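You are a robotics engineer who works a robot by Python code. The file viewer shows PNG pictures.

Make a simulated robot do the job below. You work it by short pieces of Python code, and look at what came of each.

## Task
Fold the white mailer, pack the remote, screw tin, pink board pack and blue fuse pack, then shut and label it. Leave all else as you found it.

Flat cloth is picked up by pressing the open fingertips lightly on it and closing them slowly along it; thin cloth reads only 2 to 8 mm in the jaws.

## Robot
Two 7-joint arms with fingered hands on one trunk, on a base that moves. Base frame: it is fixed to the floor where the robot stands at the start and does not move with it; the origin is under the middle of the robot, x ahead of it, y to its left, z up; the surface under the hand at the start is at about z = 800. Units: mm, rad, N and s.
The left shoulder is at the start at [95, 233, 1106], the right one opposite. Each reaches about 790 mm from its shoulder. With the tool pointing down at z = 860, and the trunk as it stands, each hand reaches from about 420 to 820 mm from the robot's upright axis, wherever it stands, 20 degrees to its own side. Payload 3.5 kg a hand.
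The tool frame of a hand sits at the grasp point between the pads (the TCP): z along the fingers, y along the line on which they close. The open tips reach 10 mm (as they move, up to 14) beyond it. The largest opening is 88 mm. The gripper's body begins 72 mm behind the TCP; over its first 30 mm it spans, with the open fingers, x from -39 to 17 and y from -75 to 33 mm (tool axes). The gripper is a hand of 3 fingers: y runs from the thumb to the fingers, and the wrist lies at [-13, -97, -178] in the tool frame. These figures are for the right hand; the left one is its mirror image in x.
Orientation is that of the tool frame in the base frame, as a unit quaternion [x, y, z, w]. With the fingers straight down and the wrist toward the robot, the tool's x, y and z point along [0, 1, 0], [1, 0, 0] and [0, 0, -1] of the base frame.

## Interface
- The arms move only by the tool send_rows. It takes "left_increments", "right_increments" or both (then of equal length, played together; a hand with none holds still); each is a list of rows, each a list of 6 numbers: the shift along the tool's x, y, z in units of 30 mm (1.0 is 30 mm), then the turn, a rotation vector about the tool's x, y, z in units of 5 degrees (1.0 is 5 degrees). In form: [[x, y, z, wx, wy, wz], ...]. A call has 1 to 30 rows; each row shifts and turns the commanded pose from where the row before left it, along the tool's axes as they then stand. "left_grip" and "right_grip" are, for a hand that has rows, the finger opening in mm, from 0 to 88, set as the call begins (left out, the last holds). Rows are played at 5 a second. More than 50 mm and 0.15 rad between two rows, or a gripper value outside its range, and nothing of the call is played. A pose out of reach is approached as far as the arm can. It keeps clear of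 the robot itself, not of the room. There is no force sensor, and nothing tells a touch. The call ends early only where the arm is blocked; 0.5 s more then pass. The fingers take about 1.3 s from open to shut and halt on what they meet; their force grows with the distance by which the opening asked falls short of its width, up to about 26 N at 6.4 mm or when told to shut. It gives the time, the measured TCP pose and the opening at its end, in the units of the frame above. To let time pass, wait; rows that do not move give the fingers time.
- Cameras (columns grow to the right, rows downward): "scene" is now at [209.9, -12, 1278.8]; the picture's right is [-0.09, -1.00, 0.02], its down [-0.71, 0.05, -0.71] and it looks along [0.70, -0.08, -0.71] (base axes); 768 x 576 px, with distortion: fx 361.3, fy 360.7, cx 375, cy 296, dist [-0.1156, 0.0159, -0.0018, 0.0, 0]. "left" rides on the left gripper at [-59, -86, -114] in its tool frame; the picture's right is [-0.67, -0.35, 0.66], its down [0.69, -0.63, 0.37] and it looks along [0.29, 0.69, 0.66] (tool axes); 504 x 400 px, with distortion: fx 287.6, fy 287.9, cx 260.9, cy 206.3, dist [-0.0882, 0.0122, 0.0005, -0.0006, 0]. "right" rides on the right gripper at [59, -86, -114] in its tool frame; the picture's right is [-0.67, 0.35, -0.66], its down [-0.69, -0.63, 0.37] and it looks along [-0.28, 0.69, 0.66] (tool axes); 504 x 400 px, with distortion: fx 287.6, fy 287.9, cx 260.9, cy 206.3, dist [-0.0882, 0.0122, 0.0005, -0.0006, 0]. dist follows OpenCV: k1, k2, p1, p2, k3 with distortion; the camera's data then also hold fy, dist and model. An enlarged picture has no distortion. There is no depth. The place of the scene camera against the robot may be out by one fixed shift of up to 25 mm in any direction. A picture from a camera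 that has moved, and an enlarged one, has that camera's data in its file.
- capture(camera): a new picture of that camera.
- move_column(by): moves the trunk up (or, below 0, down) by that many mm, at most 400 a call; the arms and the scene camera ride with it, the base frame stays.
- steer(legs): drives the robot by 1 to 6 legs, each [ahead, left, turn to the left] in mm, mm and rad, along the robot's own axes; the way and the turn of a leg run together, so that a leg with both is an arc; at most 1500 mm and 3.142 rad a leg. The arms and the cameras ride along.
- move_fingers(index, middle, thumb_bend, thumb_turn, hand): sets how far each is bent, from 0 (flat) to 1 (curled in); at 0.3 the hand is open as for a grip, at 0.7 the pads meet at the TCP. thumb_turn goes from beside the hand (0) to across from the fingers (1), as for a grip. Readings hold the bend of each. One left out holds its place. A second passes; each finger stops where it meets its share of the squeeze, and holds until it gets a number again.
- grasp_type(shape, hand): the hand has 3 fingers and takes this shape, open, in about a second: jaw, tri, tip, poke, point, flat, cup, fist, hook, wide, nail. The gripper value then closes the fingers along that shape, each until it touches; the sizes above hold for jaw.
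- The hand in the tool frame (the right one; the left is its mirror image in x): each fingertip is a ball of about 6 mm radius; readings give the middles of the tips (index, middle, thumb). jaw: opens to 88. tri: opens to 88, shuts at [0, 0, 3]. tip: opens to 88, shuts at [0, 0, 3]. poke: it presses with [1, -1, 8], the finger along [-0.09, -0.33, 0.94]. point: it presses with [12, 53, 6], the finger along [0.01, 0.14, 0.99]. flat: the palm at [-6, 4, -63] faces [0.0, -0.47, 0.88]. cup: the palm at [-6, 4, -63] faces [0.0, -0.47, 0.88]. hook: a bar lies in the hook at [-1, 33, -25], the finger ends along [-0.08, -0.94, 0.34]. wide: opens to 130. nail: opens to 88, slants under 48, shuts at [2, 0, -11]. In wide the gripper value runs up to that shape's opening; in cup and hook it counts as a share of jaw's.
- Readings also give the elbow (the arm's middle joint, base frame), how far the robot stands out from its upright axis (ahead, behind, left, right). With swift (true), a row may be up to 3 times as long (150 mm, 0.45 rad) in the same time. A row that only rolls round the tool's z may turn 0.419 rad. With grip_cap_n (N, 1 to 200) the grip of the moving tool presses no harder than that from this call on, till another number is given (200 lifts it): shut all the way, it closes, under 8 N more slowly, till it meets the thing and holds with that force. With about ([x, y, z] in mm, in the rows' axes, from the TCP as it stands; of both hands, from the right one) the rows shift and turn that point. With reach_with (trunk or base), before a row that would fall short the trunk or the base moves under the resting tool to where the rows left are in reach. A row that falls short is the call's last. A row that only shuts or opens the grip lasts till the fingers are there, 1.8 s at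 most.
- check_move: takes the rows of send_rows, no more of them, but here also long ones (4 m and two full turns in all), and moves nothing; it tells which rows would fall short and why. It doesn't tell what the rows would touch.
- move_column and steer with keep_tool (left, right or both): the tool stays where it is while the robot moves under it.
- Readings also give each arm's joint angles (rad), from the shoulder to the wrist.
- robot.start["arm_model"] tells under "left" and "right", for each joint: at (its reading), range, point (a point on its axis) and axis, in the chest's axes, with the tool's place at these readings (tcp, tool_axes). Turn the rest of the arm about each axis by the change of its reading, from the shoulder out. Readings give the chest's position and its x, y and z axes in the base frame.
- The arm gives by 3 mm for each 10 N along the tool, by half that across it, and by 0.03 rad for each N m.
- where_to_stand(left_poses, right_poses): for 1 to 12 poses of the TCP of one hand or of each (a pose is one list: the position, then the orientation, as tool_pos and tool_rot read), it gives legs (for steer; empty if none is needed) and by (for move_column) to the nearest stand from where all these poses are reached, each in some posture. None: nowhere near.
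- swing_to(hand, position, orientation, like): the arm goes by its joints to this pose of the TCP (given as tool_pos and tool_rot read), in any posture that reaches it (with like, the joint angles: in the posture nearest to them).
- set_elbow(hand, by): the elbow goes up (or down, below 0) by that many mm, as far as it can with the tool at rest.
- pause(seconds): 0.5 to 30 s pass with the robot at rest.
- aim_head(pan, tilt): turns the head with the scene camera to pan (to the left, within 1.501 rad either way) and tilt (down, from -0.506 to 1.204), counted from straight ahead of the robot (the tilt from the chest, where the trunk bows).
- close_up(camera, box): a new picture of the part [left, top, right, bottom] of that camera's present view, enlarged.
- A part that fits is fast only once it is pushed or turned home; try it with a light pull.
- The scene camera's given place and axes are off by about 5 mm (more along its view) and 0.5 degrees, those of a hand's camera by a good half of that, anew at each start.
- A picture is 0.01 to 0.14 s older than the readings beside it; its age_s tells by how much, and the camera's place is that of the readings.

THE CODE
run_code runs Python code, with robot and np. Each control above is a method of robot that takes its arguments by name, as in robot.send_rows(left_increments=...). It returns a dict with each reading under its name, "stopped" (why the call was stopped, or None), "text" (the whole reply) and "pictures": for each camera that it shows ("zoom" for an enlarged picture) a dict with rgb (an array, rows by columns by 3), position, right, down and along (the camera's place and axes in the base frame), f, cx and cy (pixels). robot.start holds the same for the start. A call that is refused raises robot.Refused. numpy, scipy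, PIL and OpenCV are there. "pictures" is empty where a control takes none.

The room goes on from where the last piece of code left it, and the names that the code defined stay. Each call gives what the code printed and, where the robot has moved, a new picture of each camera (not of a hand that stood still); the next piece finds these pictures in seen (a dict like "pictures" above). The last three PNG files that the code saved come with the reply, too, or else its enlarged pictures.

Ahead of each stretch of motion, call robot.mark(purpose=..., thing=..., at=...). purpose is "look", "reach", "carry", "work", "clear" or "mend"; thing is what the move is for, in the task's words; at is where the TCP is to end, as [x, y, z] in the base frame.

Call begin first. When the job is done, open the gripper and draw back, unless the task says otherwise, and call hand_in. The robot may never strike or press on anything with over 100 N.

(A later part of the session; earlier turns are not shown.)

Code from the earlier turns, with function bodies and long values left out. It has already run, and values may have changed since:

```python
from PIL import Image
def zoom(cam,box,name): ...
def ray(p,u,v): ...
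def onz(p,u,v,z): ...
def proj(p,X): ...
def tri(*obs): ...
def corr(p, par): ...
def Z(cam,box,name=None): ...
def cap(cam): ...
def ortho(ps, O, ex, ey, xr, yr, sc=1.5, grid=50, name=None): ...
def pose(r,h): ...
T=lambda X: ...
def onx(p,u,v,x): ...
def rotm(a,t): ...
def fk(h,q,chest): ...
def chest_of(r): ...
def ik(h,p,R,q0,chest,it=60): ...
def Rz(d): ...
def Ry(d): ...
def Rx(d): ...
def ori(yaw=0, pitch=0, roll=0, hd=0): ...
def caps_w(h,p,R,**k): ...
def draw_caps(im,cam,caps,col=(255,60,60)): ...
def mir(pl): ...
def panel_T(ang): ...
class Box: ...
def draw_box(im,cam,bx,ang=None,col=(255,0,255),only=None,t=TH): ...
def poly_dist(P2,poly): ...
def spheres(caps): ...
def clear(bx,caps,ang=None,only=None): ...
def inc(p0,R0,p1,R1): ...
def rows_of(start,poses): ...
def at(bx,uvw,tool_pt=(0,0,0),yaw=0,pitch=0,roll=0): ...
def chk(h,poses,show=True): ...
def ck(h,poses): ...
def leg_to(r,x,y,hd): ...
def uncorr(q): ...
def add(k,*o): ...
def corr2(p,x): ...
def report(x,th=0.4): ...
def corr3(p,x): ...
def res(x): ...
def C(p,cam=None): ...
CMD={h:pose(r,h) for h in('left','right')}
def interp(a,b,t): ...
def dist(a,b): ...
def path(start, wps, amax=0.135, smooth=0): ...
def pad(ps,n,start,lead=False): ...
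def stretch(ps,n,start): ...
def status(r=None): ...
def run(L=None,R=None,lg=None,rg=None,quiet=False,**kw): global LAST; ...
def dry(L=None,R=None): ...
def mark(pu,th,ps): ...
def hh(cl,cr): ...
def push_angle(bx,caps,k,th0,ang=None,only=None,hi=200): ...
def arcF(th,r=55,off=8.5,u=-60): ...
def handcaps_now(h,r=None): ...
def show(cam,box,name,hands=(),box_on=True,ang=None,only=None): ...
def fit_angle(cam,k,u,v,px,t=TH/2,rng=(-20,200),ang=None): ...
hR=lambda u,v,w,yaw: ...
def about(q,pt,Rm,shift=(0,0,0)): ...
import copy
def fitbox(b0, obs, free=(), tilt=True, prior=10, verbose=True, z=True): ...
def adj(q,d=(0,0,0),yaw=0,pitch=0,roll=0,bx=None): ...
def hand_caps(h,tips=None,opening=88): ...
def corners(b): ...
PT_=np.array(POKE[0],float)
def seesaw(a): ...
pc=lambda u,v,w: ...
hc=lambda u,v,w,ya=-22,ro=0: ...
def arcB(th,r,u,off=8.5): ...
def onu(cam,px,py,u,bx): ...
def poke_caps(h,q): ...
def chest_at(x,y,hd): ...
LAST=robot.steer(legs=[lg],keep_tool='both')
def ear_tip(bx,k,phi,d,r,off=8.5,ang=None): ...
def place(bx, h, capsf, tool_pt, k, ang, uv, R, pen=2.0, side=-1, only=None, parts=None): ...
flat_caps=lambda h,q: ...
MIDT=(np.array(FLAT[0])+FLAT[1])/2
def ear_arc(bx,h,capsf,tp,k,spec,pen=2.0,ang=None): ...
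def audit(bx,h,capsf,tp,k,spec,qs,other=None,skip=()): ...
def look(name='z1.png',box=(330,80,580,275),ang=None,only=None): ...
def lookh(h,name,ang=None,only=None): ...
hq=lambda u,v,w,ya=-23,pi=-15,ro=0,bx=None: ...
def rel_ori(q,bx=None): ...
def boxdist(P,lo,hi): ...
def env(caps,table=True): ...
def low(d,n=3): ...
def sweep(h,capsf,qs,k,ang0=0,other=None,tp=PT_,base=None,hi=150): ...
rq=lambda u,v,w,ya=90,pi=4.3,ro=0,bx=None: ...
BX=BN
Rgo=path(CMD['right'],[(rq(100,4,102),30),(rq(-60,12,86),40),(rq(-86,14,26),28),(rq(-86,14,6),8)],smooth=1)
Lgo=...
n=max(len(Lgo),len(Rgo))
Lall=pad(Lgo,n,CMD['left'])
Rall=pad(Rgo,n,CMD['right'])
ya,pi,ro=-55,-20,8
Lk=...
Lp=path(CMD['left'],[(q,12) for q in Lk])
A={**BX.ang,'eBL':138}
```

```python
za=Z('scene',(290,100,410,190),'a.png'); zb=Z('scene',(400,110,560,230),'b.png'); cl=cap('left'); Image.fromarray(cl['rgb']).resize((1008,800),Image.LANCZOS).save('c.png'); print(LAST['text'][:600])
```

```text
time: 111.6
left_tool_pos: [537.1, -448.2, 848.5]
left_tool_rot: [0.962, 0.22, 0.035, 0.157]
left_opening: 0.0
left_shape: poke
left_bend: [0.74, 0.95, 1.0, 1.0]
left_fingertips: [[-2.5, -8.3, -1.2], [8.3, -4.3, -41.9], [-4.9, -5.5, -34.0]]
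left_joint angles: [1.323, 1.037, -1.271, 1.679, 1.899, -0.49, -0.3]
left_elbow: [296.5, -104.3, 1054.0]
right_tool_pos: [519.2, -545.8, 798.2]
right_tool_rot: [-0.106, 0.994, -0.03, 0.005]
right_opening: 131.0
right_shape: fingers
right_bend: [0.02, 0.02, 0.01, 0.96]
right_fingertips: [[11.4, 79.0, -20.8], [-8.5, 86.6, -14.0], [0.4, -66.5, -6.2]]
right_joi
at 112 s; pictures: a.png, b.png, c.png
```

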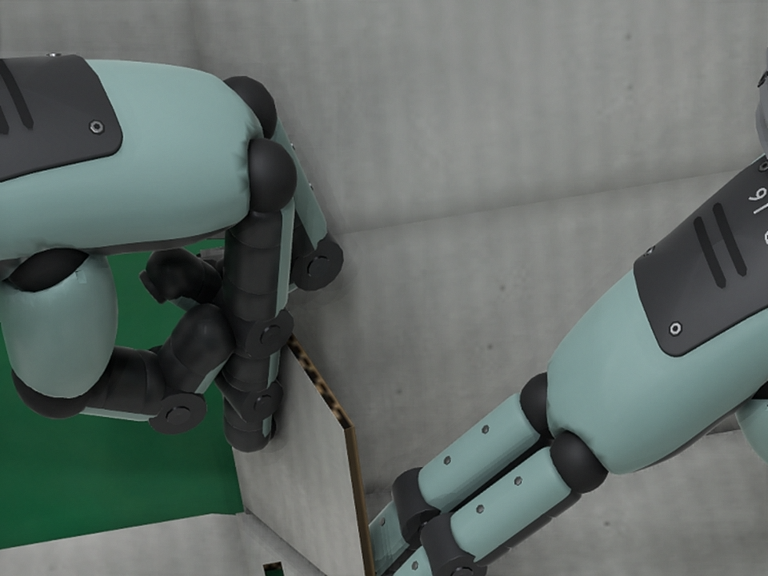

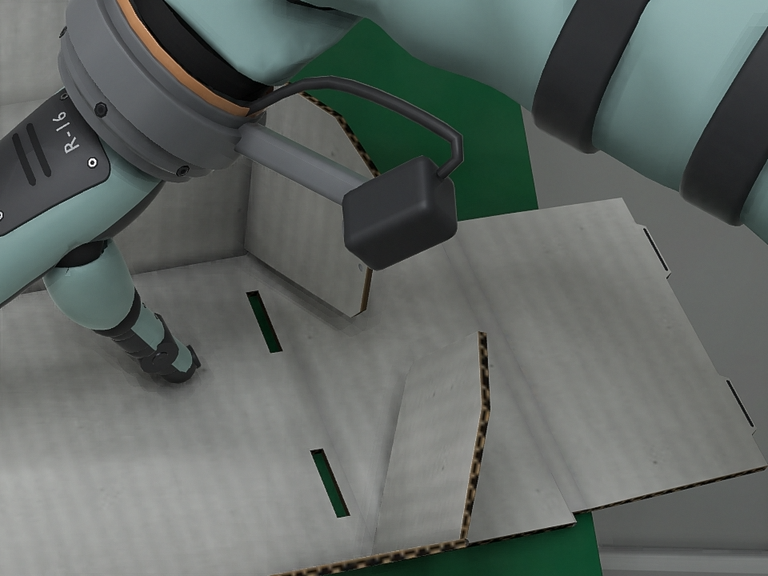

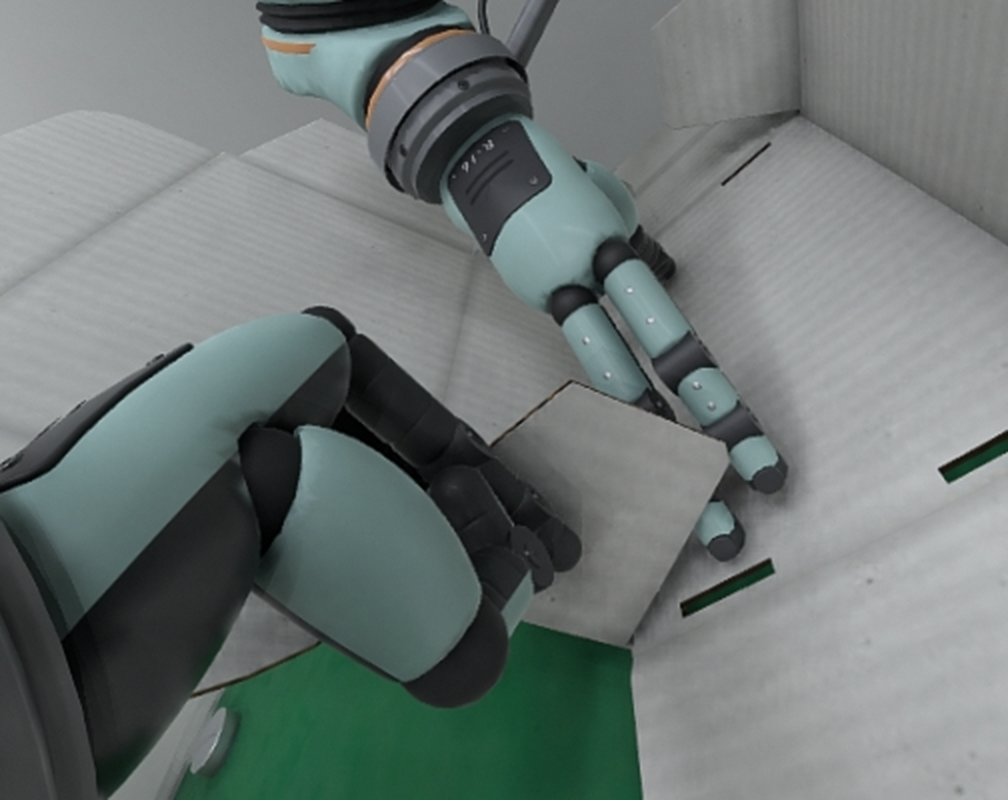

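```python
cs=Z('scene',(215,160,375,280),'a.png')
obs=[(zb,'iR',251.6,-63.3,3,765,465),(zb,'iR',251.6,63.3,3,622,198),(zb,'oR',178.8,-70.3,3,575,522),(zb,'F',105,-138,1.5,465,543),(zb,'eFR',170.3,-120.5,1.5,482,333),
(zb,'base',102,51,3,253,291),(zb,'base',102,22.3,3,276,351),(zb,'base',102,-22.3,3,317,449),(zb,'base',102,-51,3,344,516),(zb,'eBR',170,77,3,363,311),
(cl,'base',-102,22.3,3,773/2,566/2),(cl,'base',-102,51,3,682/2,610/2),(cl,'base',-102,-22.3,3,942/2,476/2),(cl,'eBL',-170.3,120.5,0,727/2,447/2),(cl,'eBL',-145,133.5,0,570/2,382/2),(za,'eBL',-170.3,120.5,1.5,348,428),(cl,'lid',98,272,3,220/2,152/2)]
b0=copy.deepcopy(BX); b0.ang.update(B=75,eBL=110)
BN=fitbox(b0,obs,free=('F','eFR','B','eBR','eBL','lid'),prior=30,tilt=False,z=False)
for h in ('left','right'):
    p_,R_=pose(LAST,h); print(h,[BN.b(p_+R_@t) for t in LAST[h+'_fingertips']],low(clear(BN,handcaps_now(h)),4))
print('cmd tip',BN.b(CMD['left'][0]+CMD['left'][1]@PT_))
BX=BN; lookh('left','b.png'); look('c.png',(220,30,520,255))
```

```text
o [ 498.3 -553.2  801. ] rel [ 5.8 -3.5  0. ] hd 13.3 tilt [0. 0. 0.] {'F': 60.4, 'eBR': 66.0, 'B': 87.5, 'lid': -22.7, 'dR': 22.0, 'eBL': 106.6, 'eFR': 68.0, 'oR': 0.0, 'eFL': 0.0}
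res [ 1.5  4.1  0.9  0.3  0.4  2.3  1.4  1.1  0.7 14.7  2.5  1.8  2.9 19.1 11.7 30.4  9.4]
left [array([-100.8,   57.7,   46. ]), array([-112.1,   66.4,   85.9]), array([-107.9,   53.7,   78. ])] [('eBL', -6.5, 'idxtip'), ('lid', -2.9, 'mid'), ('dL', 0.6, 'mid'), ('B', 4.7, 'idx')]
right [array([-82.7,  12.2,  13.1]), array([-89.5,  32.2,   5.9]), array([63.6, 20.4,  7.4])] [('eBL', -4.0, 'midtip'), ('base', -3.6, 'midtip'), ('oL', 12.2, 'midtip'), ('B', 23.0, 'palm')]
cmd tip [-78.3  59.8  39. ]
at 112 s; pictures: a.png, b.png, c.png
```

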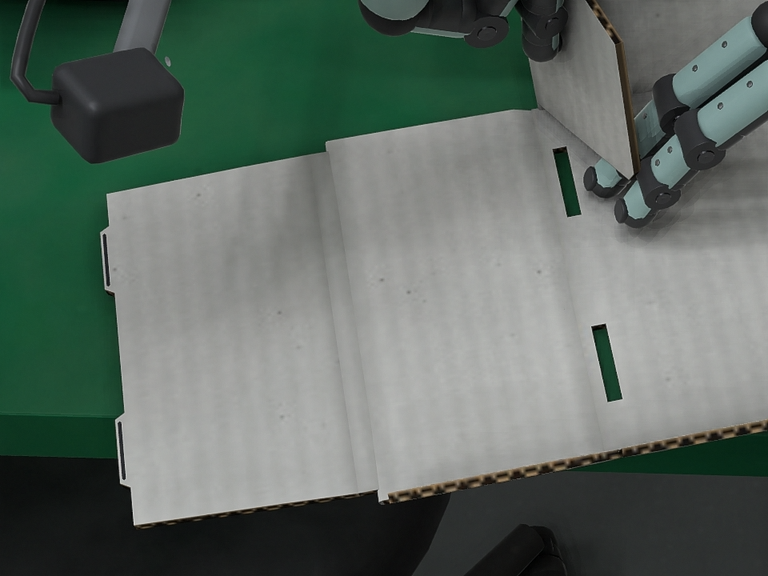

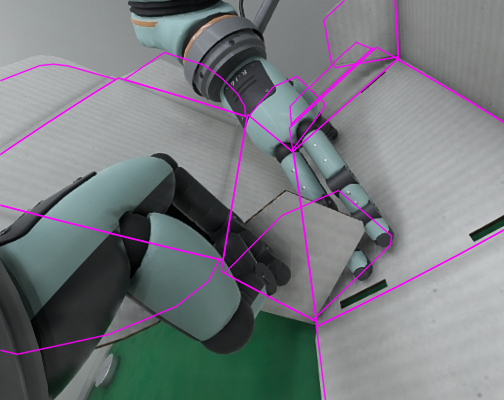

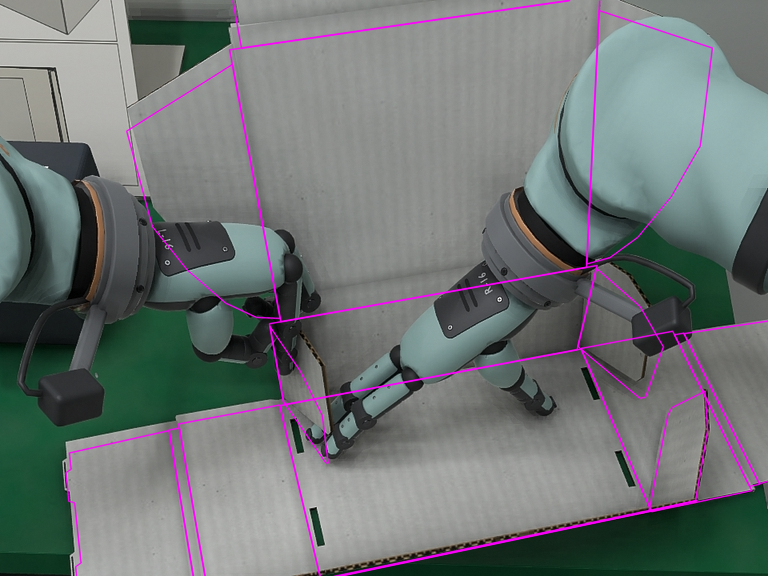

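```python
obs=obs[:13]+[(cl,'eBL',-170.3,77,0,727/2,449/2),(cl,'eBL',-170.3,120.5,0,570/2,382/2),(za,'eBL',-170.3,120.5,1.5,348,428),(cl,'lid',98,272,3,220/2,152/2),
(cs,'iL',-251.6,63.3,3,107,194),(cs,'iL',-251.6,-63.3,3,134,525),(cs,'base',-102,51,3,560,148),(cs,'base',-102,-51,3,615,401),(cs,'eBL',-170.3,77,1.5,635,172)]
b0=copy.deepcopy(BX); b0.ang.update(B=68,eBL=110,lid=0)
BN=fitbox(b0,obs,free=('F','eFR','B','eBR','eBL','lid'),prior=30,tilt=False,z=False)
for h in ('left','right'):
    p_,R_=pose(LAST,h); print(h,[BN.b(p_+R_@t) for t in LAST[h+'_fingertips']],low(clear(BN,handcaps_now(h)),4))
print('cmd tip',BN.b(CMD['left'][0]+CMD['left'][1]@PT_))
BX=BN; lookh('left','b.png'); look('c.png',(220,30,520,255)); show('scene',(290,100,410,190),'a.png',hands=('left',))
```

```text
o [ 500.5 -553.1  801. ] rel [0.4 2.2 0. ] hd 12.4 tilt [0. 0. 0.] {'F': 60.0, 'eBR': 70.5, 'B': 72.0, 'lid': -0.1, 'dR': 22.0, 'eBL': 111.2, 'eFR': 67.9, 'oR': 0.0, 'eFL': 0.0}
res [1.1 2.2 0.4 1.1 0.5 1.  0.5 0.7 0.6 0.  4.9 4.2 5.4 3.4 1.2 1.9 6.1 2.3 2.  0.2 0.5 1.4]
left [array([-102.1,   54. ,   46. ]), array([-113.4,   62.5,   85.9]), array([-109.1,   49.9,   78. ])] [('eBL', -7.0, 'idx'), ('lid', 16.3, 'mid'), ('dL', 17.9, 'mid'), ('B', 20.6, 'mid')]
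right [array([-83.3,   8.7,  13.1]), array([-90.4,  28.7,   5.9]), array([62.9, 19.1,  7.4])] [('base', -3.6, 'midtip'), ('eBL', -1.5, 'mid'), ('oL', 11.3, 'midtip'), ('B', 33.6, 'midtip')]
cmd tip [-79.6  56.4  39. ]
at 112 s; pictures: b.png, c.png, a.png
```

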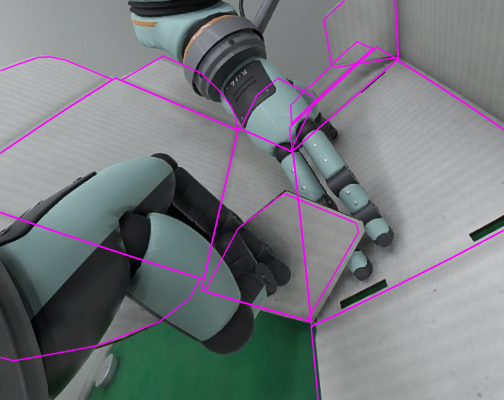

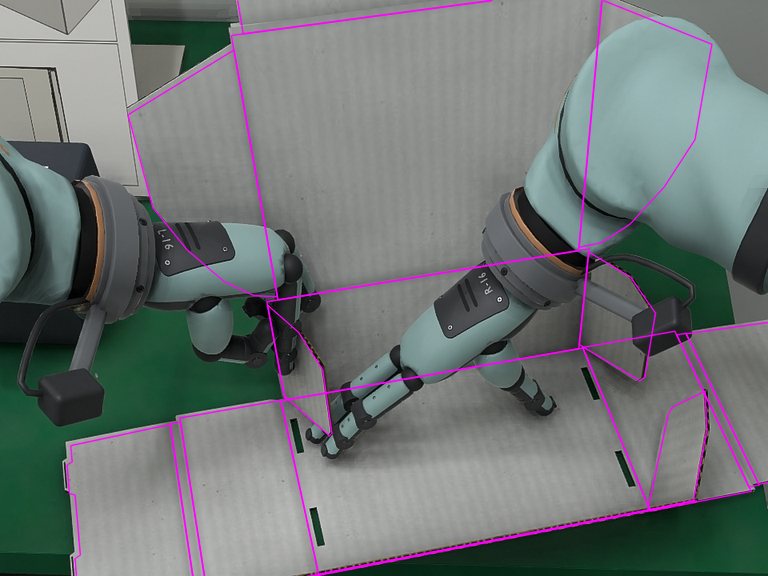

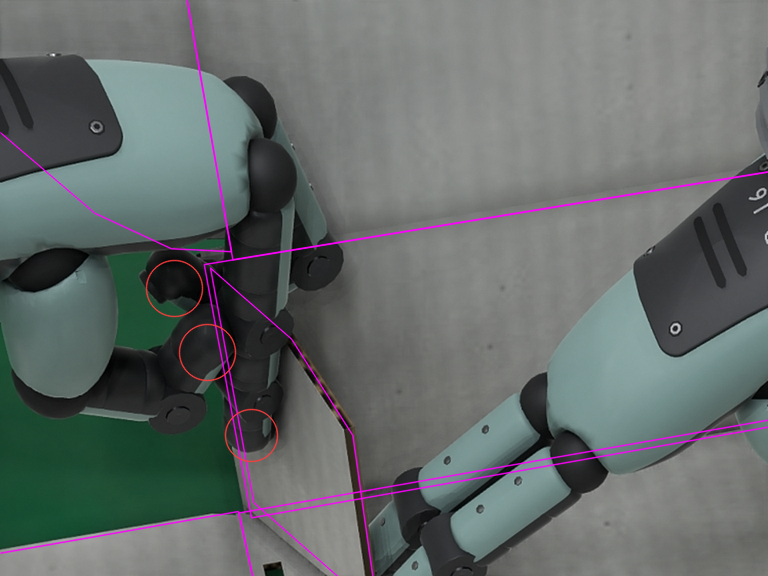

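```python
Lrel=path(CMD['left'],[(hq(-112,52,47,-74,-19,0),14),(hq(-136,57,54,-68,-22,0),11),(hq(-164,66,62,-62,-26,0),13),(hq(-185,45,88,-55,-30,0),22)],smooth=1)
for q in Lrel:
    c=poke_caps('left',q); print(BX.b(q[0]+q[1]@PT_),clear(BX,c,{**BX.ang,'B':60,'eBL':51},['eBL','dL']),low(env(c,False),1))
mark('clear','white mailer',Lrel[-1])
run(L=Lrel)
A={**BX.ang,'B':60,'eBL':51}
look('a.png',(220,30,560,285),A); lookh('right','b.png',A); lookh('left','c.png',A)
```

```text
[-92.8  54.6  42.3] {'eBL': (7.9, 'thumb'), 'dL': (32.3, 'midpip')} [('label', 74.3, 'wrist')]
[-105.6   53.4   45.5] {'eBL': (5.0, 'thumb'), 'dL': (32.5, 'midpip')} [('label', 73.9, 'wrist')]
[-117.3   53.6   48.6] {'eBL': (5.3, 'midtip'), 'dL': (33.8, 'midpip')} [('label', 75.1, 'wrist')]
[-127.9   55.4   51.6] {'eBL': (-2.1, 'idxtip'), 'dL': (34.4, 'midpip')} [('label', 74.0, 'wrist')]
[-138.7   58.1   54.8] {'eBL': (-7.0, 'idx'), 'dL': (34.6, 'midpip')} [('label', 73.5, 'wrist')]
[-150.2   61.6   58. ] {'eBL': (-0.4, 'idx'), 'dL': (36.0, 'midpip')} [('label', 73.9, 'wrist')]
[-161.9   62.2   63.7] {'eBL': (10.5, 'idx'), 'dL': (41.7, 'midpip')} [('label', 75.5, 'thenar')]
[-173.5   55.8   74.2] {'eBL': (20.6, 'idxtip'), 'dL': (55.4, 'midpip')} [('label', 77.7, 'midtip')]
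[-185.   45.   88.] {'eBL': (36.3, 'idxtip'), 'dL': (74.6, 'midpip')} [('label', 85.7, 'mid')]
left uvw [-190.4   44.8   90.2] err [-1.   1.1  0.8] rot(deg) [-0.1 -0.1 -0.1] open 0.0 [0.71, 0.93, 1.0, 1.0] tips [[-2.0, 0.3, 3.2], [6.5, -2.8, -39.1], [-4.6, -2.7, -33.3]]
right uvw [-9.5 18.  -4.5] err [-2.4  2.   3.7] rot(deg) [ 0.2  0.  -0.5] open 131.7 [0.01, 0.0, 0.11, 1.0] tips [[9.3, 80.0, -20.7], [-9.7, 89.8, -18.9], [-8.4, -63.6, -6.8]]
t 113.9 stopped None chest [2.4, -521.5, 1094.8]
at 114 s; pictures: scene, right, left, a.png, b.png, c.png
```

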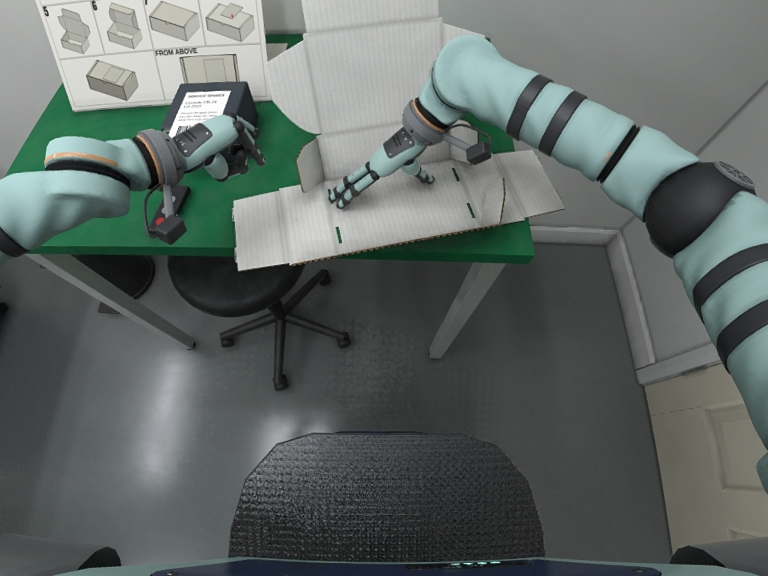

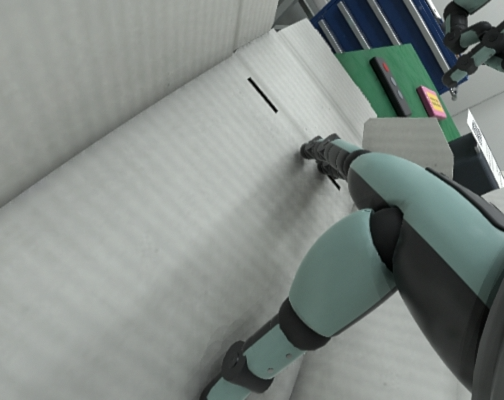

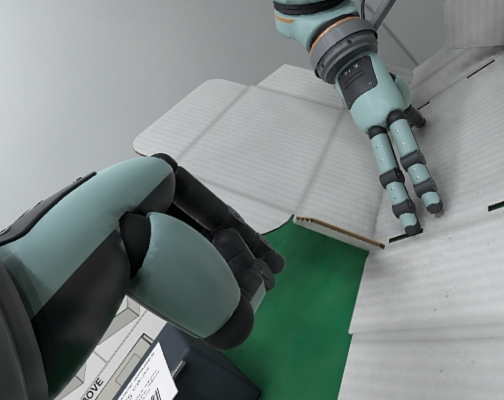

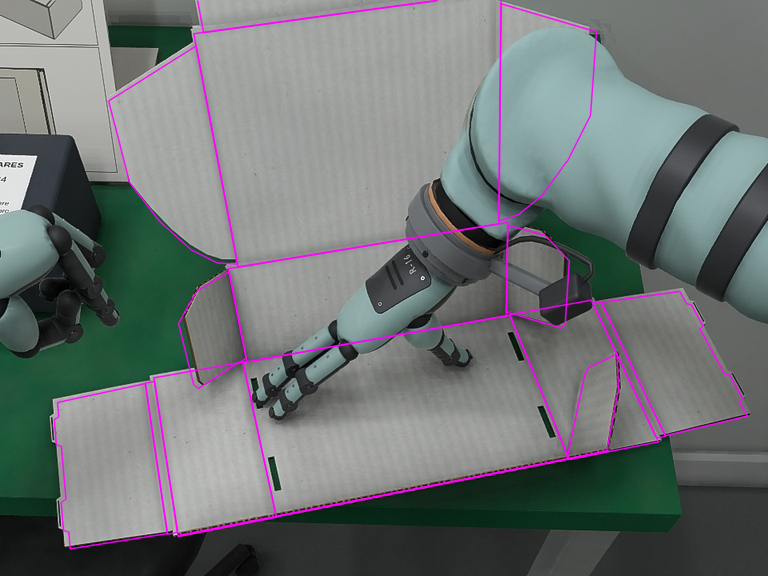

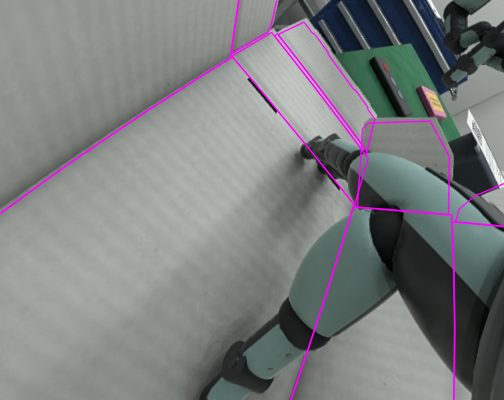

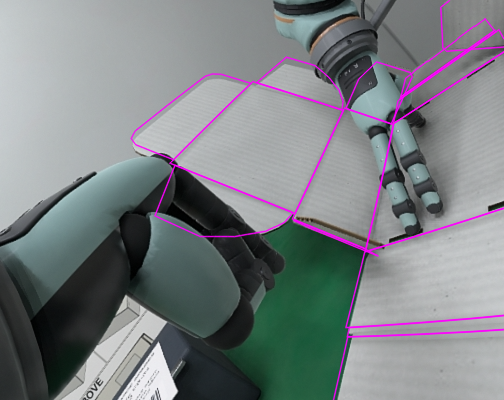

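```python
BX.ang.update(B=59,eBL=52,F=60,eFL=0,lid=0)
Lk=[hq(-168,-80,92,-42,-33,0),hq(-150,-116,74,-35,-33,0),hq(-148,-112,44,-35,-33,0),hq(-152,-88,43,-42,-33,0),hq(-149,-68,47,-52,-33,0),hq(-138,-52,50,-62,-33,0),hq(-120,-42,52,-72,-33,0),hq(-100,-40,52,-80,-33,0),hq(-80,-46,50,-86,-33,0),hq(-70,-54,47,-90,-33,0)]
Lp=path(CMD['left'],[(Lk[0],36),(Lk[1],22),(Lk[2],14)]+[(q,12) for q in Lk[3:]],smooth=1)
for Fa in (60,72):
    print('F',Fa); sweep('left',poke_caps,Lp,'eFL',other=[handcaps_now('right')],base={**BX.ang,'F':Fa})
dry(L=Lp)
```

```text
F 60
    [-180.3   10.5   89.1] 0 (94.1, 'thumb') [('eBL', 50.6, 'idxtip'), ('tL', 79.6, 'idxtip')] [('table', 82.6, 'idxtip')] (102.0, 'idxtip', 'midtip')
    [-175.6  -24.    90.2] 0 (70.1, 'thumb') [('eBL', 74.1, 'idxtip'), ('oL', 80.7, 'idxtip')] [('table', 83.7, 'idxtip')] (105.3, 'idxtip', 'idx')
    [-170.5  -56.9   90.4] 0 (50.8, 'idxtip') [('F', 78.6, 'idxtip'), ('oL', 80.9, 'idxtip')] [('table', 85.0, 'idxtip')] (114.9, 'idxtip', 'idx')
    [-164.1  -83.9   87.2] 0 (31.8, 'idxtip') [('F', 60.8, 'idxtip'), ('oL', 78.8, 'idxtip')] [('table', 88.7, 'idxtip')] (125.4, 'idxtip', 'idx')
    [-156.6 -102.4   79.7] 0 (18.9, 'idxtip') [('F', 48.4, 'idxtip'), ('oL', 76.6, 'idxtip')] [('table', 89.9, 'idxtip')] (131.6, 'idxtip', 'idx')
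    [-151.1 -112.1   69.1] 0 (10.7, 'idxtip') [('F', 41.0, 'idxtip'), ('oL', 71.6, 'idxtip')] [('table', 86.4, 'idxtip')] (132.7, 'idxtip', 'idx')
    [-148.9 -113.5   56.7] 0 (4.6, 'idxtip') [('F', 37.9, 'idx'), ('oL', 62.2, 'idxtip')] [('table', 78.1, 'idxtip')] (128.9, 'idxtip', 'idx')
    [-148.8 -108.9   47. ] 1 (0.3, 'idx') [('F', 36.8, 'idx'), ('oL', 51.9, 'idxtip')] [('table', 68.4, 'idxtip')] (122.1, 'idxtip', 'idxtip')
    [-150.   -99.8   43.5] 14 (0.4, 'idx') [('F', 37.8, 'idx'), ('oL', 43.5, 'idxtip')] [('table', 59.7, 'idxtip')] (114.0, 'idxtip', 'idxtip')
    [-151.1  -88.5   43.7] 27 (0.1, 'idx') [('oL', 38.0, 'idxtip'), ('F', 39.6, 'idx')] [('table', 52.3, 'idxtip')] (105.2, 'idxtip', 'idxtip')
    [-150.2  -77.5   45.1] 39 (0.2, 'idx') [('oL', 36.2, 'idxtip'), ('F', 40.8, 'idxtip')] [('table', 46.8, 'idxtip')] (96.5, 'idxtip', 'idxtip')
    [-147.1  -67.    47.1] 50 (0.5, 'idx') [('oL', 37.6, 'idxtip'), ('F', 41.9, 'idxtip')] [('table', 43.8, 'idxtip')] (87.5, 'idxtip', 'idxtip')
    [-141.3  -57.8   48.9] 60 (0.2, 'idx') [('oL', 39.4, 'idxtip'), ('F', 42.4, 'idxtip')] [('table', 42.9, 'idxtip')] (78.1, 'idxtip', 'idx')
    [-133.2  -50.2   50.4] 71 (0.8, 'idx') [('oL', 40.9, 'idxtip'), ('F', 42.5, 'idxtip')] [('table', 43.9, 'idxtip')] (68.4, 'idxtip', 'idx')
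    [-123.5  -44.8   51.4] 81 (0.5, 'idx') [('oL', 41.9, 'idxtip'), ('F', 42.4, 'idxtip')] [('table', 44.9, 'idxtip')] (59.6, 'idxtip', 'idx')
    [-112.6  -41.7   51.9] 91 (0.0, 'idx') [('F', 42.3, 'idxtip'), ('oL', 42.4, 'idxtip')] [('table', 45.4, 'idxtip')] (51.8, 'idxtip', 'idx')
    [-101.2  -41.1   51.7] 104 (0.5, 'idxtip') [('F', 42.1, 'idxtip'), ('base', 42.2, 'idxtip')] [('table', 45.2, 'idxtip')] (46.0, 'idxtip', 'idx')
    [-90.  -43.2  50.9] 117 (0.4, 'idxtip') [('F', 39.9, 'idxtip'), ('base', 41.4, 'idxtip')] [('table', 44.4, 'idxtip')] (43.3, 'idxtip', 'idx')
    [-79.5 -47.7  49.3] 130 (0.3, 'idxtip') [('F', 35.3, 'idxtip'), ('base', 39.8, 'idxtip')] [('table', 42.8, 'idxtip')] (45.1, 'idxtip', 'idx')
    [-70. -54.  47.] 143 (0.2, 'idxtip') [('F', 28.6, 'idxtip'), ('base', 37.5, 'idxtip')] [('table', 40.5, 'idxtip')] (49.2, 'midpip', 'palm')
F 72
    [-180.3   10.5   89.1] 0 (85.0, 'thumb') [('eBL', 50.6, 'idxtip'), ('tL', 79.6, 'idxtip')] [('table', 82.6, 'idxtip')] (102.0, 'idxtip', 'midtip')
    [-175.6  -24.    90.2] 0 (62.8, 'thumb') [('eBL', 74.1, 'idxtip'), ('oL', 80.7, 'idxtip')] [('table', 83.7, 'idxtip')] (105.3, 'idxtip', 'idx')
    [-170.5  -56.9   90.4] 0 (40.5, 'idxtip') [('F', 70.5, 'idxtip'), ('oL', 80.9, 'idxtip')] [('table', 85.0, 'idxtip')] (114.9, 'idxtip', 'idx')
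    [-164.1  -83.9   87.2] 0 (24.5, 'idxtip') [('F', 56.3, 'idxtip'), ('oL', 78.8, 'idxtip')] [('table', 88.7, 'idxtip')] (125.4, 'idxtip', 'idx')
    [-156.6 -102.4   79.7] 0 (18.0, 'idxtip') [('F', 47.9, 'idxtip'), ('oL', 76.6, 'idxtip')] [('table', 89.9, 'idxtip')] (131.6, 'idxtip', 'idx')
    [-151.1 -112.1   69.1] 0 (16.7, 'idxtip') [('F', 43.7, 'idxtip'), ('oL', 71.6, 'idxtip')] [('table', 86.4, 'idxtip')] (132.7, 'idxtip', 'idx')
    [-148.9 -113.5   56.7] 0 (16.2, 'idx') [('F', 41.6, 'idx'), ('oL', 62.2, 'idxtip')] [('table', 78.1, 'idxtip')] (128.9, 'idxtip', 'idx')
    [-148.8 -108.9   47. ] 0 (11.5, 'idx') [('F', 39.6, 'idx'), ('oL', 51.9, 'idxtip')] [('table', 68.4, 'idxtip')] (122.1, 'idxtip', 'idxtip')
    [-150.   -99.8   43.5] 0 (2.7, 'idx') [('F', 38.3, 'idx'), ('oL', 43.5, 'idxtip')] [('table', 59.7, 'idxtip')] (114.0, 'idxtip', 'idxtip')
    [-151.1  -88.5   43.7] 12 (0.6, 'idx') [('oL', 38.0, 'idxtip'), ('F', 38.8, 'idx')] [('table', 52.3, 'idxtip')] (105.2, 'idxtip', 'idxtip')
    [-150.2  -77.5   45.1] 26 (0.7, 'idx') [('oL', 36.2, 'idxtip'), ('F', 38.7, 'idx')] [('table', 46.8, 'idxtip')] (96.5, 'idxtip', 'idxtip')
    [-147.1  -67.    47.1] 39 (0.4, 'idx') [('oL', 37.6, 'idxtip'), ('F', 38.3, 'idxtip')] [('table', 43.8, 'idxtip')] (87.5, 'idxtip', 'idxtip')
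    [-141.3  -57.8   48.9] 52 (0.4, 'idx') [('F', 37.5, 'idxtip'), ('oL', 39.4, 'idxtip')] [('table', 42.9, 'idxtip')] (78.1, 'idxtip', 'idx')
    [-133.2  -50.2   50.4] 65 (0.3, 'idx') [('F', 36.5, 'idxtip'), ('oL', 40.9, 'idxtip')] [('table', 43.9, 'idxtip')] (68.4, 'idxtip', 'idx')
    [-123.5  -44.8   51.4] 78 (0.2, 'idx') [('F', 35.7, 'idxtip'), ('oL', 41.9, 'idxtip')] [('table', 44.9, 'idxtip')] (59.6, 'idxtip', 'idx')
    [-112.6  -41.7   51.9] 92 (0.6, 'idx') [('F', 35.2, 'idxtip'), ('oL', 42.4, 'idxtip')] [('table', 45.4, 'idxtip')] (51.8, 'idxtip', 'idx')
    [-101.2  -41.1   51.7] 106 (0.2, 'idxtip') [('F', 33.4, 'thumb'), ('base', 42.2, 'idxtip')] [('table', 45.2, 'idxtip')] (46.0, 'idxtip', 'idx')
    [-90.  -43.2  50.9] 121 (0.1, 'idxtip') [('F', 29.0, 'thumb'), ('base', 41.4, 'idxtip')] [('table', 44.4, 'idxtip')] (43.3, 'idxtip', 'idx')
    [-79.5 -47.7  49.3] 136 (0.2, 'idxtip') [('F', 24.5, 'thumb'), ('base', 39.8, 'idxtip')] [('table', 42.8, 'idxtip')] (45.1, 'idxtip', 'idx')
    [-70. -54.  47.] 150 (-0.9, 'idxtip') [('F', 18.3, 'thumb'), ('base', 37.5, 'idxtip')] [('table', 40.5, 'idxtip')] (49.2, 'midpip', 'palm')
20 rows; ['left hand would fall short: row 4, 5, 6 (row 4: joint 4 at its end (1 is at the shoulder); short by 29.0 mm and 0.07 rad; another posture of the arm reaches the last pose; with reach_with the robot looks for a place from which the rows are in reach)']
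at 114 s; pictures: scene
```

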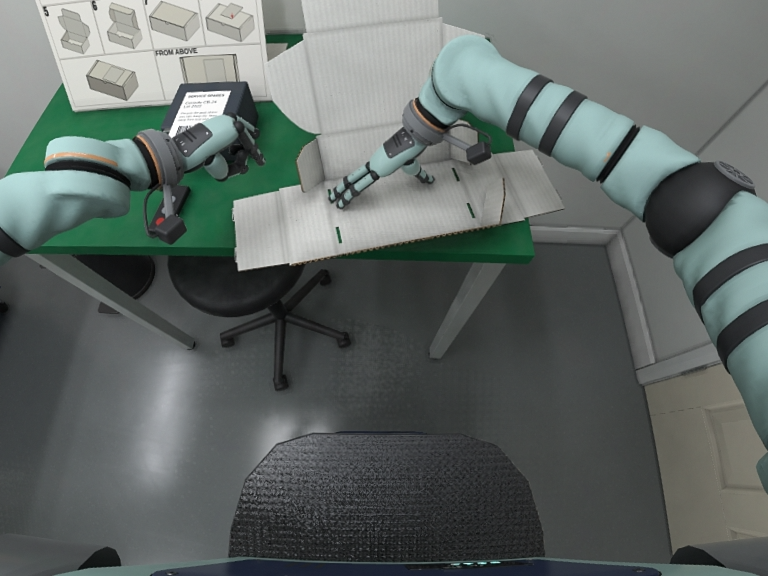

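```python
Lk=[hq(-168,-80,92,-68,-33,0),hq(-150,-116,74,-66,-33,0),hq(-147,-112,44,-64,-33,0),hq(-151,-88,44,-64,-33,0),hq(-148,-68,49,-66,-33,0),hq(-137,-52,53,-70,-33,0),hq(-120,-42,54,-75,-33,0),hq(-100,-40,54,-80,-33,0),hq(-80,-46,52,-86,-33,0),hq(-70,-54,49,-90,-33,0)]
Lp=path(CMD['left'],[(Lk[0],36),(Lk[1],22),(Lk[2],14)]+[(q,12) for q in Lk[3:]],smooth=1)
for Fa in (62,74):
    print('F',Fa); sweep('left',poke_caps,Lp[4:],'eFL',other=[handcaps_now('right')],base={**BX.ang,'F':Fa})
print(ck('left',Lp))
```

```text
F 62
    [-156.5 -102.6   79.6] 0 (18.1, 'idxtip') [('F', 47.9, 'idxtip'), ('oL', 76.6, 'idxtip')] [('table', 89.9, 'idxtip')] (131.6, 'idxtip', 'idx')
    [-150.9 -112.2   69.1] 0 (11.0, 'idxtip') [('F', 40.9, 'idxtip'), ('oL', 71.6, 'idxtip')] [('table', 86.4, 'idxtip')] (132.6, 'idxtip', 'idx')
    [-148.3 -113.5   56.8] 0 (6.3, 'idxtip') [('F', 37.8, 'idx'), ('oL', 62.4, 'idxtip')] [('table', 78.1, 'idxtip')] (128.8, 'idxtip', 'idx')
    [-147.9 -109.1   47.1] 0 (1.6, 'idx') [('F', 36.2, 'idx'), ('oL', 52.1, 'idxtip')] [('table', 68.5, 'idxtip')] (122.0, 'idxtip', 'idxtip')
    [-149.   -99.9   44. ] 11 (0.2, 'idx') [('F', 36.9, 'idx'), ('oL', 44.0, 'idxtip')] [('table', 60.0, 'idxtip')] (113.8, 'idxtip', 'idxtip')
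    [-150.1  -88.6   44.7] 25 (0.0, 'idx') [('F', 38.5, 'idx'), ('oL', 38.9, 'idxtip')] [('table', 52.9, 'idxtip')] (105.1, 'idxtip', 'idxtip')
    [-149.2  -77.6   46.6] 38 (0.6, 'idx') [('oL', 37.7, 'idxtip'), ('F', 39.6, 'idxtip')] [('table', 48.0, 'idxtip')] (96.5, 'idxtip', 'idxtip')
    [-146.1  -67.1   49.2] 49 (0.5, 'idx') [('oL', 39.7, 'idxtip'), ('F', 40.8, 'idxtip')] [('table', 45.7, 'idxtip')] (87.8, 'idxtip', 'idxtip')
    [-140.4  -57.8   51.5] 60 (0.6, 'idx') [('F', 41.7, 'idxtip'), ('oL', 42.0, 'idxtip')] [('table', 45.4, 'idxtip')] (78.5, 'idxtip', 'idx')
    [-132.5  -50.2   53. ] 71 (0.8, 'idx') [('F', 42.2, 'idxtip'), ('oL', 43.5, 'idxtip')] [('table', 46.5, 'idxtip')] (69.1, 'idxtip', 'idx')
    [-122.9  -44.6   53.7] 81 (0.2, 'idx') [('F', 42.3, 'idxtip'), ('oL', 44.2, 'idxtip')] [('table', 47.2, 'idxtip')] (60.1, 'idxtip', 'idx')
    [-112.1  -41.6   54. ] 92 (0.4, 'idx') [('F', 42.2, 'idxtip'), ('oL', 44.5, 'idxtip')] [('table', 47.5, 'idxtip')] (52.3, 'idxtip', 'idx')
    [-100.8  -41.1   53.7] 104 (0.1, 'idxtip') [('F', 42.0, 'idxtip'), ('base', 44.2, 'idxtip')] [('table', 47.2, 'idxtip')] (46.2, 'idxtip', 'idx')
    [-89.7 -43.3  52.9] 117 (0.1, 'idxtip') [('F', 39.7, 'idxtip'), ('base', 43.4, 'idxtip')] [('table', 46.4, 'idxtip')] (43.7, 'idxtip', 'idx')
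    [-79.3 -47.7  51.3] 130 (0.0, 'idxtip') [('F', 35.0, 'thumb'), ('base', 41.8, 'idxtip')] [('table', 44.8, 'idxtip')] (45.5, 'idxtip', 'idx')
    [-70. -54.  49.] 143 (0.0, 'idxtip') [('F', 28.4, 'thumb'), ('base', 39.5, 'idxtip')] [('table', 42.5, 'idxtip')] (49.7, 'midpip', 'palm')
F 74
    [-156.5 -102.6   79.6] 0 (18.5, 'idxtip') [('F', 48.1, 'idxtip'), ('oL', 76.6, 'idxtip')] [('table', 89.9, 'idxtip')] (131.6, 'idxtip', 'idx')
    [-150.9 -112.2   69.1] 0 (18.4, 'idxtip') [('F', 44.4, 'idxtip'), ('oL', 71.6, 'idxtip')] [('table', 86.4, 'idxtip')] (132.6, 'idxtip', 'idx')
    [-148.3 -113.5   56.8] 0 (18.3, 'idx') [('F', 42.2, 'idx'), ('oL', 62.4, 'idxtip')] [('table', 78.1, 'idxtip')] (128.8, 'idxtip', 'idx')
    [-147.9 -109.1   47.1] 0 (13.7, 'idx') [('F', 39.9, 'idx'), ('oL', 52.1, 'idxtip')] [('table', 68.5, 'idxtip')] (122.0, 'idxtip', 'idxtip')
    [-149.   -99.9   44. ] 0 (4.9, 'idx') [('F', 38.0, 'idx'), ('oL', 44.0, 'idxtip')] [('table', 60.0, 'idxtip')] (113.8, 'idxtip', 'idxtip')
    [-150.1  -88.6   44.7] 9 (0.5, 'idx') [('F', 37.9, 'idx'), ('oL', 38.9, 'idxtip')] [('table', 52.9, 'idxtip')] (105.1, 'idxtip', 'idxtip')
    [-149.2  -77.6   46.6] 23 (-0.0, 'idx') [('F', 37.6, 'idx'), ('oL', 37.7, 'idxtip')] [('table', 48.0, 'idxtip')] (96.5, 'idxtip', 'idxtip')
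    [-146.1  -67.1   49.2] 37 (0.0, 'idx') [('F', 37.1, 'idxtip'), ('oL', 39.7, 'idxtip')] [('table', 45.7, 'idxtip')] (87.8, 'idxtip', 'idxtip')
    [-140.4  -57.8   51.5] 51 (0.3, 'idx') [('F', 36.3, 'idxtip'), ('oL', 42.0, 'idxtip')] [('table', 45.4, 'idxtip')] (78.5, 'idxtip', 'idx')
    [-132.5  -50.2   53. ] 65 (0.5, 'idx') [('F', 35.5, 'idxtip'), ('oL', 43.5, 'idxtip')] [('table', 46.5, 'idxtip')] (69.1, 'idxtip', 'idx')
    [-122.9  -44.6   53.7] 78 (0.0, 'idx') [('F', 34.8, 'idxtip'), ('oL', 44.2, 'idxtip')] [('table', 47.2, 'idxtip')] (60.1, 'idxtip', 'idx')
    [-112.1  -41.6   54. ] 92 (0.1, 'idx') [('F', 34.4, 'idxtip'), ('oL', 44.5, 'idxtip')] [('table', 47.5, 'idxtip')] (52.3, 'idxtip', 'idx')
    [-100.8  -41.1   53.7] 107 (0.3, 'idxtip') [('F', 32.0, 'thumb'), ('base', 44.2, 'idxtip')] [('table', 47.2, 'idxtip')] (46.2, 'idxtip', 'idx')
    [-89.7 -43.3  52.9] 122 (0.2, 'idxtip') [('F', 27.2, 'thumb'), ('base', 43.4, 'idxtip')] [('table', 46.4, 'idxtip')] (43.7, 'idxtip', 'idx')
    [-79.3 -47.7  51.3] 137 (0.2, 'idxtip') [('F', 22.7, 'thumb'), ('base', 41.8, 'idxtip')] [('table', 44.8, 'idxtip')] (45.5, 'idxtip', 'idx')
    [-70. -54.  49.] 150 (-1.6, 'idxtip') [('F', 16.9, 'thumb'), ('base', 39.5, 'idxtip')] [('table', 42.5, 'idxtip')] (49.7, 'midpip', 'palm')
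every row is in reach
at 114 s; pictures: scene
```

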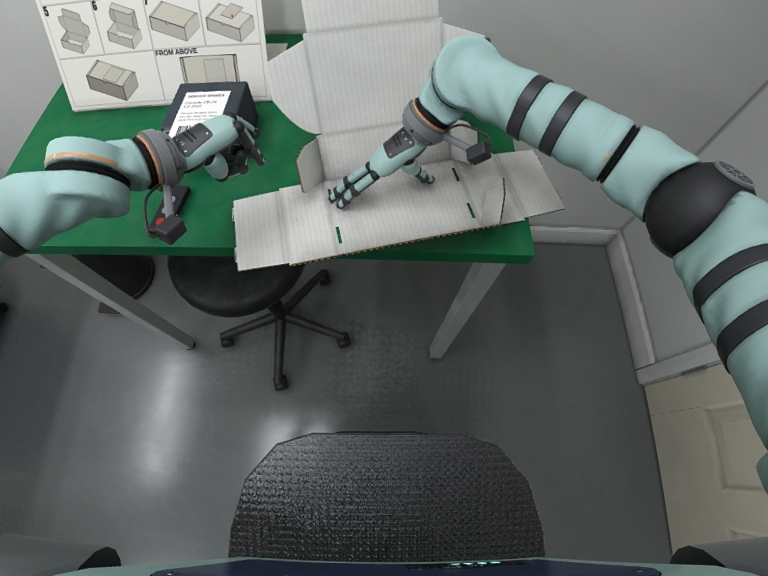

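```python
mark('reach','white mailer',Lp[7]); 
run(L=Lp[:16])
A={**BX.ang,'F':68,'eFL':90}
look('a.png',(220,90,520,315),A); lookh('right','b.png',A); lookh('left','c.png',A)
```

```text
left uvw [-118.2  -36.9   53.9] err [-1.5  4.3 -1.2] rot(deg) [-0.1 -0.  -0.1] open 0.0 [0.71, 0.93, 1.0, 1.0] tips [[-1.9, -1.4, 2.0], [6.5, -2.8, -39.1], [-4.6, -2.7, -33.3]]
right uvw [-7.8 18.4 -5.8] err [-0.7  2.3  2.4] rot(deg) [ 0.1  0.6 -0.4] open 130.3 [0.01, 0.0, 0.05, 1.0] tips [[9.5, 80.9, -21.3], [-8.6, 90.0, -16.9], [-26.5, -60.1, -9.7]]
t 117.6 stopped None chest [3.0, -521.4, 1094.3]
at 118 s; pictures: scene, left, a.png, b.png, c.png
```

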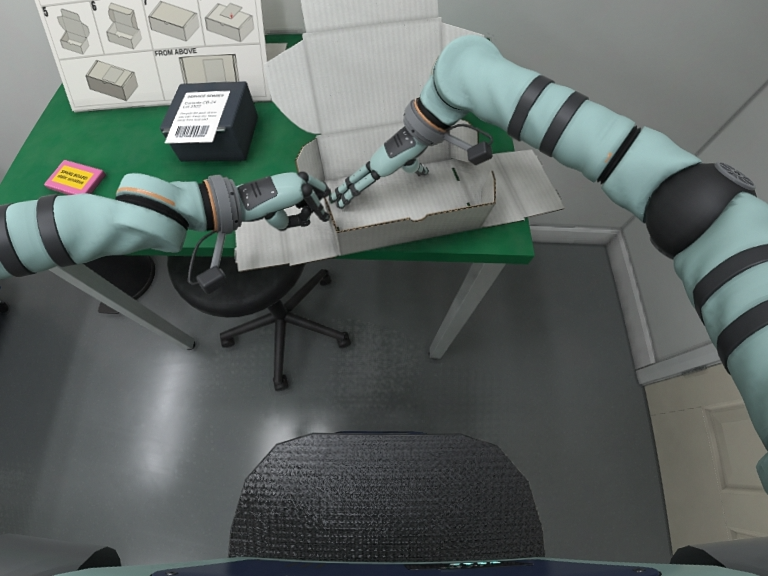

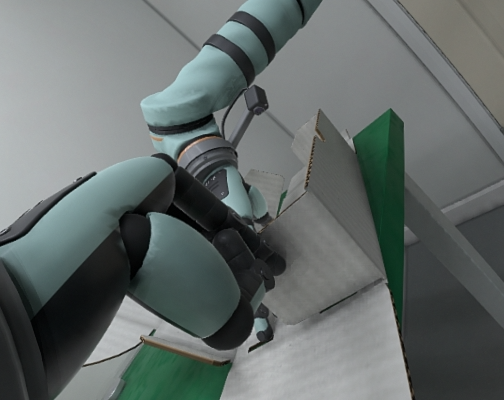

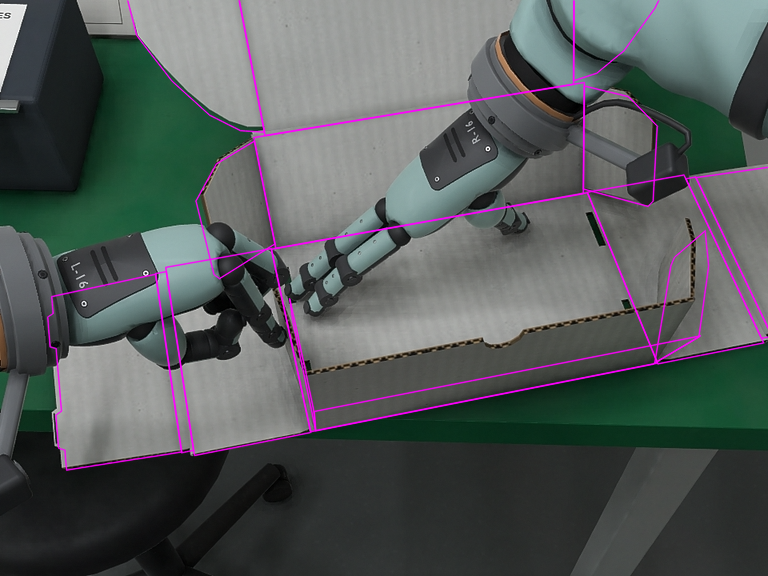

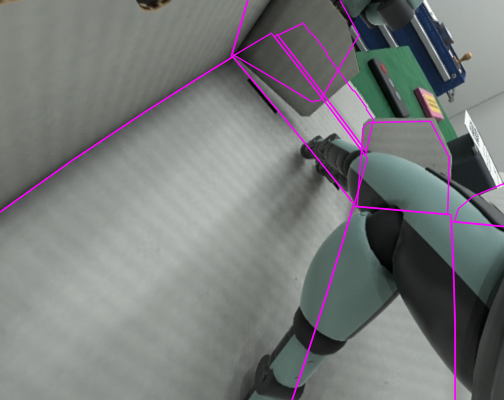

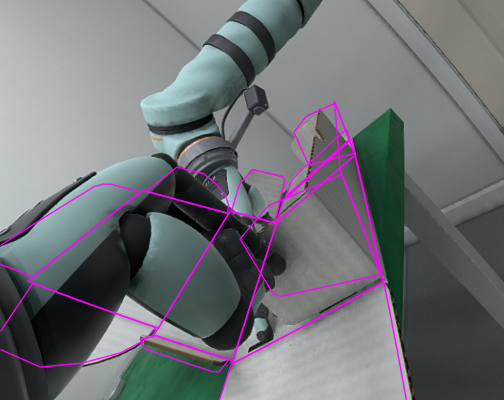

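```python
c0=BX.b(CMD['left'][0]+CMD['left'][1]@PT_); print(c0, BX.b(pose(LAST,'left')[0]+pose(LAST,'left')[1]@PT_))
Lo=[hq(-100,-41,54,-80,-33,0),hq(-89,-44,54,-84,-33,0),hq(-79,-50,54,-88,-33,0)]
sweep('left',poke_caps,Lo,'eFL',ang0=85,other=[handcaps_now('right')],base={**BX.ang,'F':85})
mark('work','white mailer',Lo[-1])
run(L=Lo)
A={**BX.ang,'F':85,'eFL':138}
look('a.png',(220,90,520,315),A); lookh('right','b.png',A); lookh('left','c.png',A)
```

```text
[-112.1  -41.6   54. ] [-113.5  -37.3   52.7]
    [-100.  -41.   54.] 113 (0.2, 'idx') [('F', 20.7, 'thumbtip'), ('base', 44.5, 'idxtip')] [('table', 47.5, 'idxtip')] (46.9, 'idxtip', 'idx')
    [-89. -44.  54.] 132 (0.4, 'idx') [('F', 15.1, 'thumb'), ('base', 44.5, 'idxtip')] [('table', 47.5, 'idxtip')] (45.3, 'idxtip', 'idx')
    [-79. -50.  54.] 150 (-0.4, 'idxtip') [('F', 9.6, 'thumb'), ('base', 44.5, 'idxtip')] [('table', 47.5, 'idxtip')] (48.8, 'idxtip', 'idx')
left uvw [-84.  -45.6  53.4] err [-0.5  3.2 -1.8] rot(deg) [-0.2 -0.3 -0.2] open 0.0 [0.71, 0.93, 1.0, 1.0] tips [[-1.9, 0.4, 2.9], [6.5, -2.8, -39.1], [-4.6, -2.7, -33.3]]
right uvw [-8.4 19.3 -5.6] err [-1.3  3.3  2.6] rot(deg) [ 0.2  0.2 -0.4] open 131.6 [0.01, 0.0, 0.01, 1.0] tips [[9.5, 80.9, -21.3], [-9.3, 90.1, -17.6], [-25.0, -62.0, -9.3]]
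t 119.4 stopped None chest [3.3, -521.1, 1095.4]
at 119 s; pictures: scene, left, a.png, b.png, c.png
```

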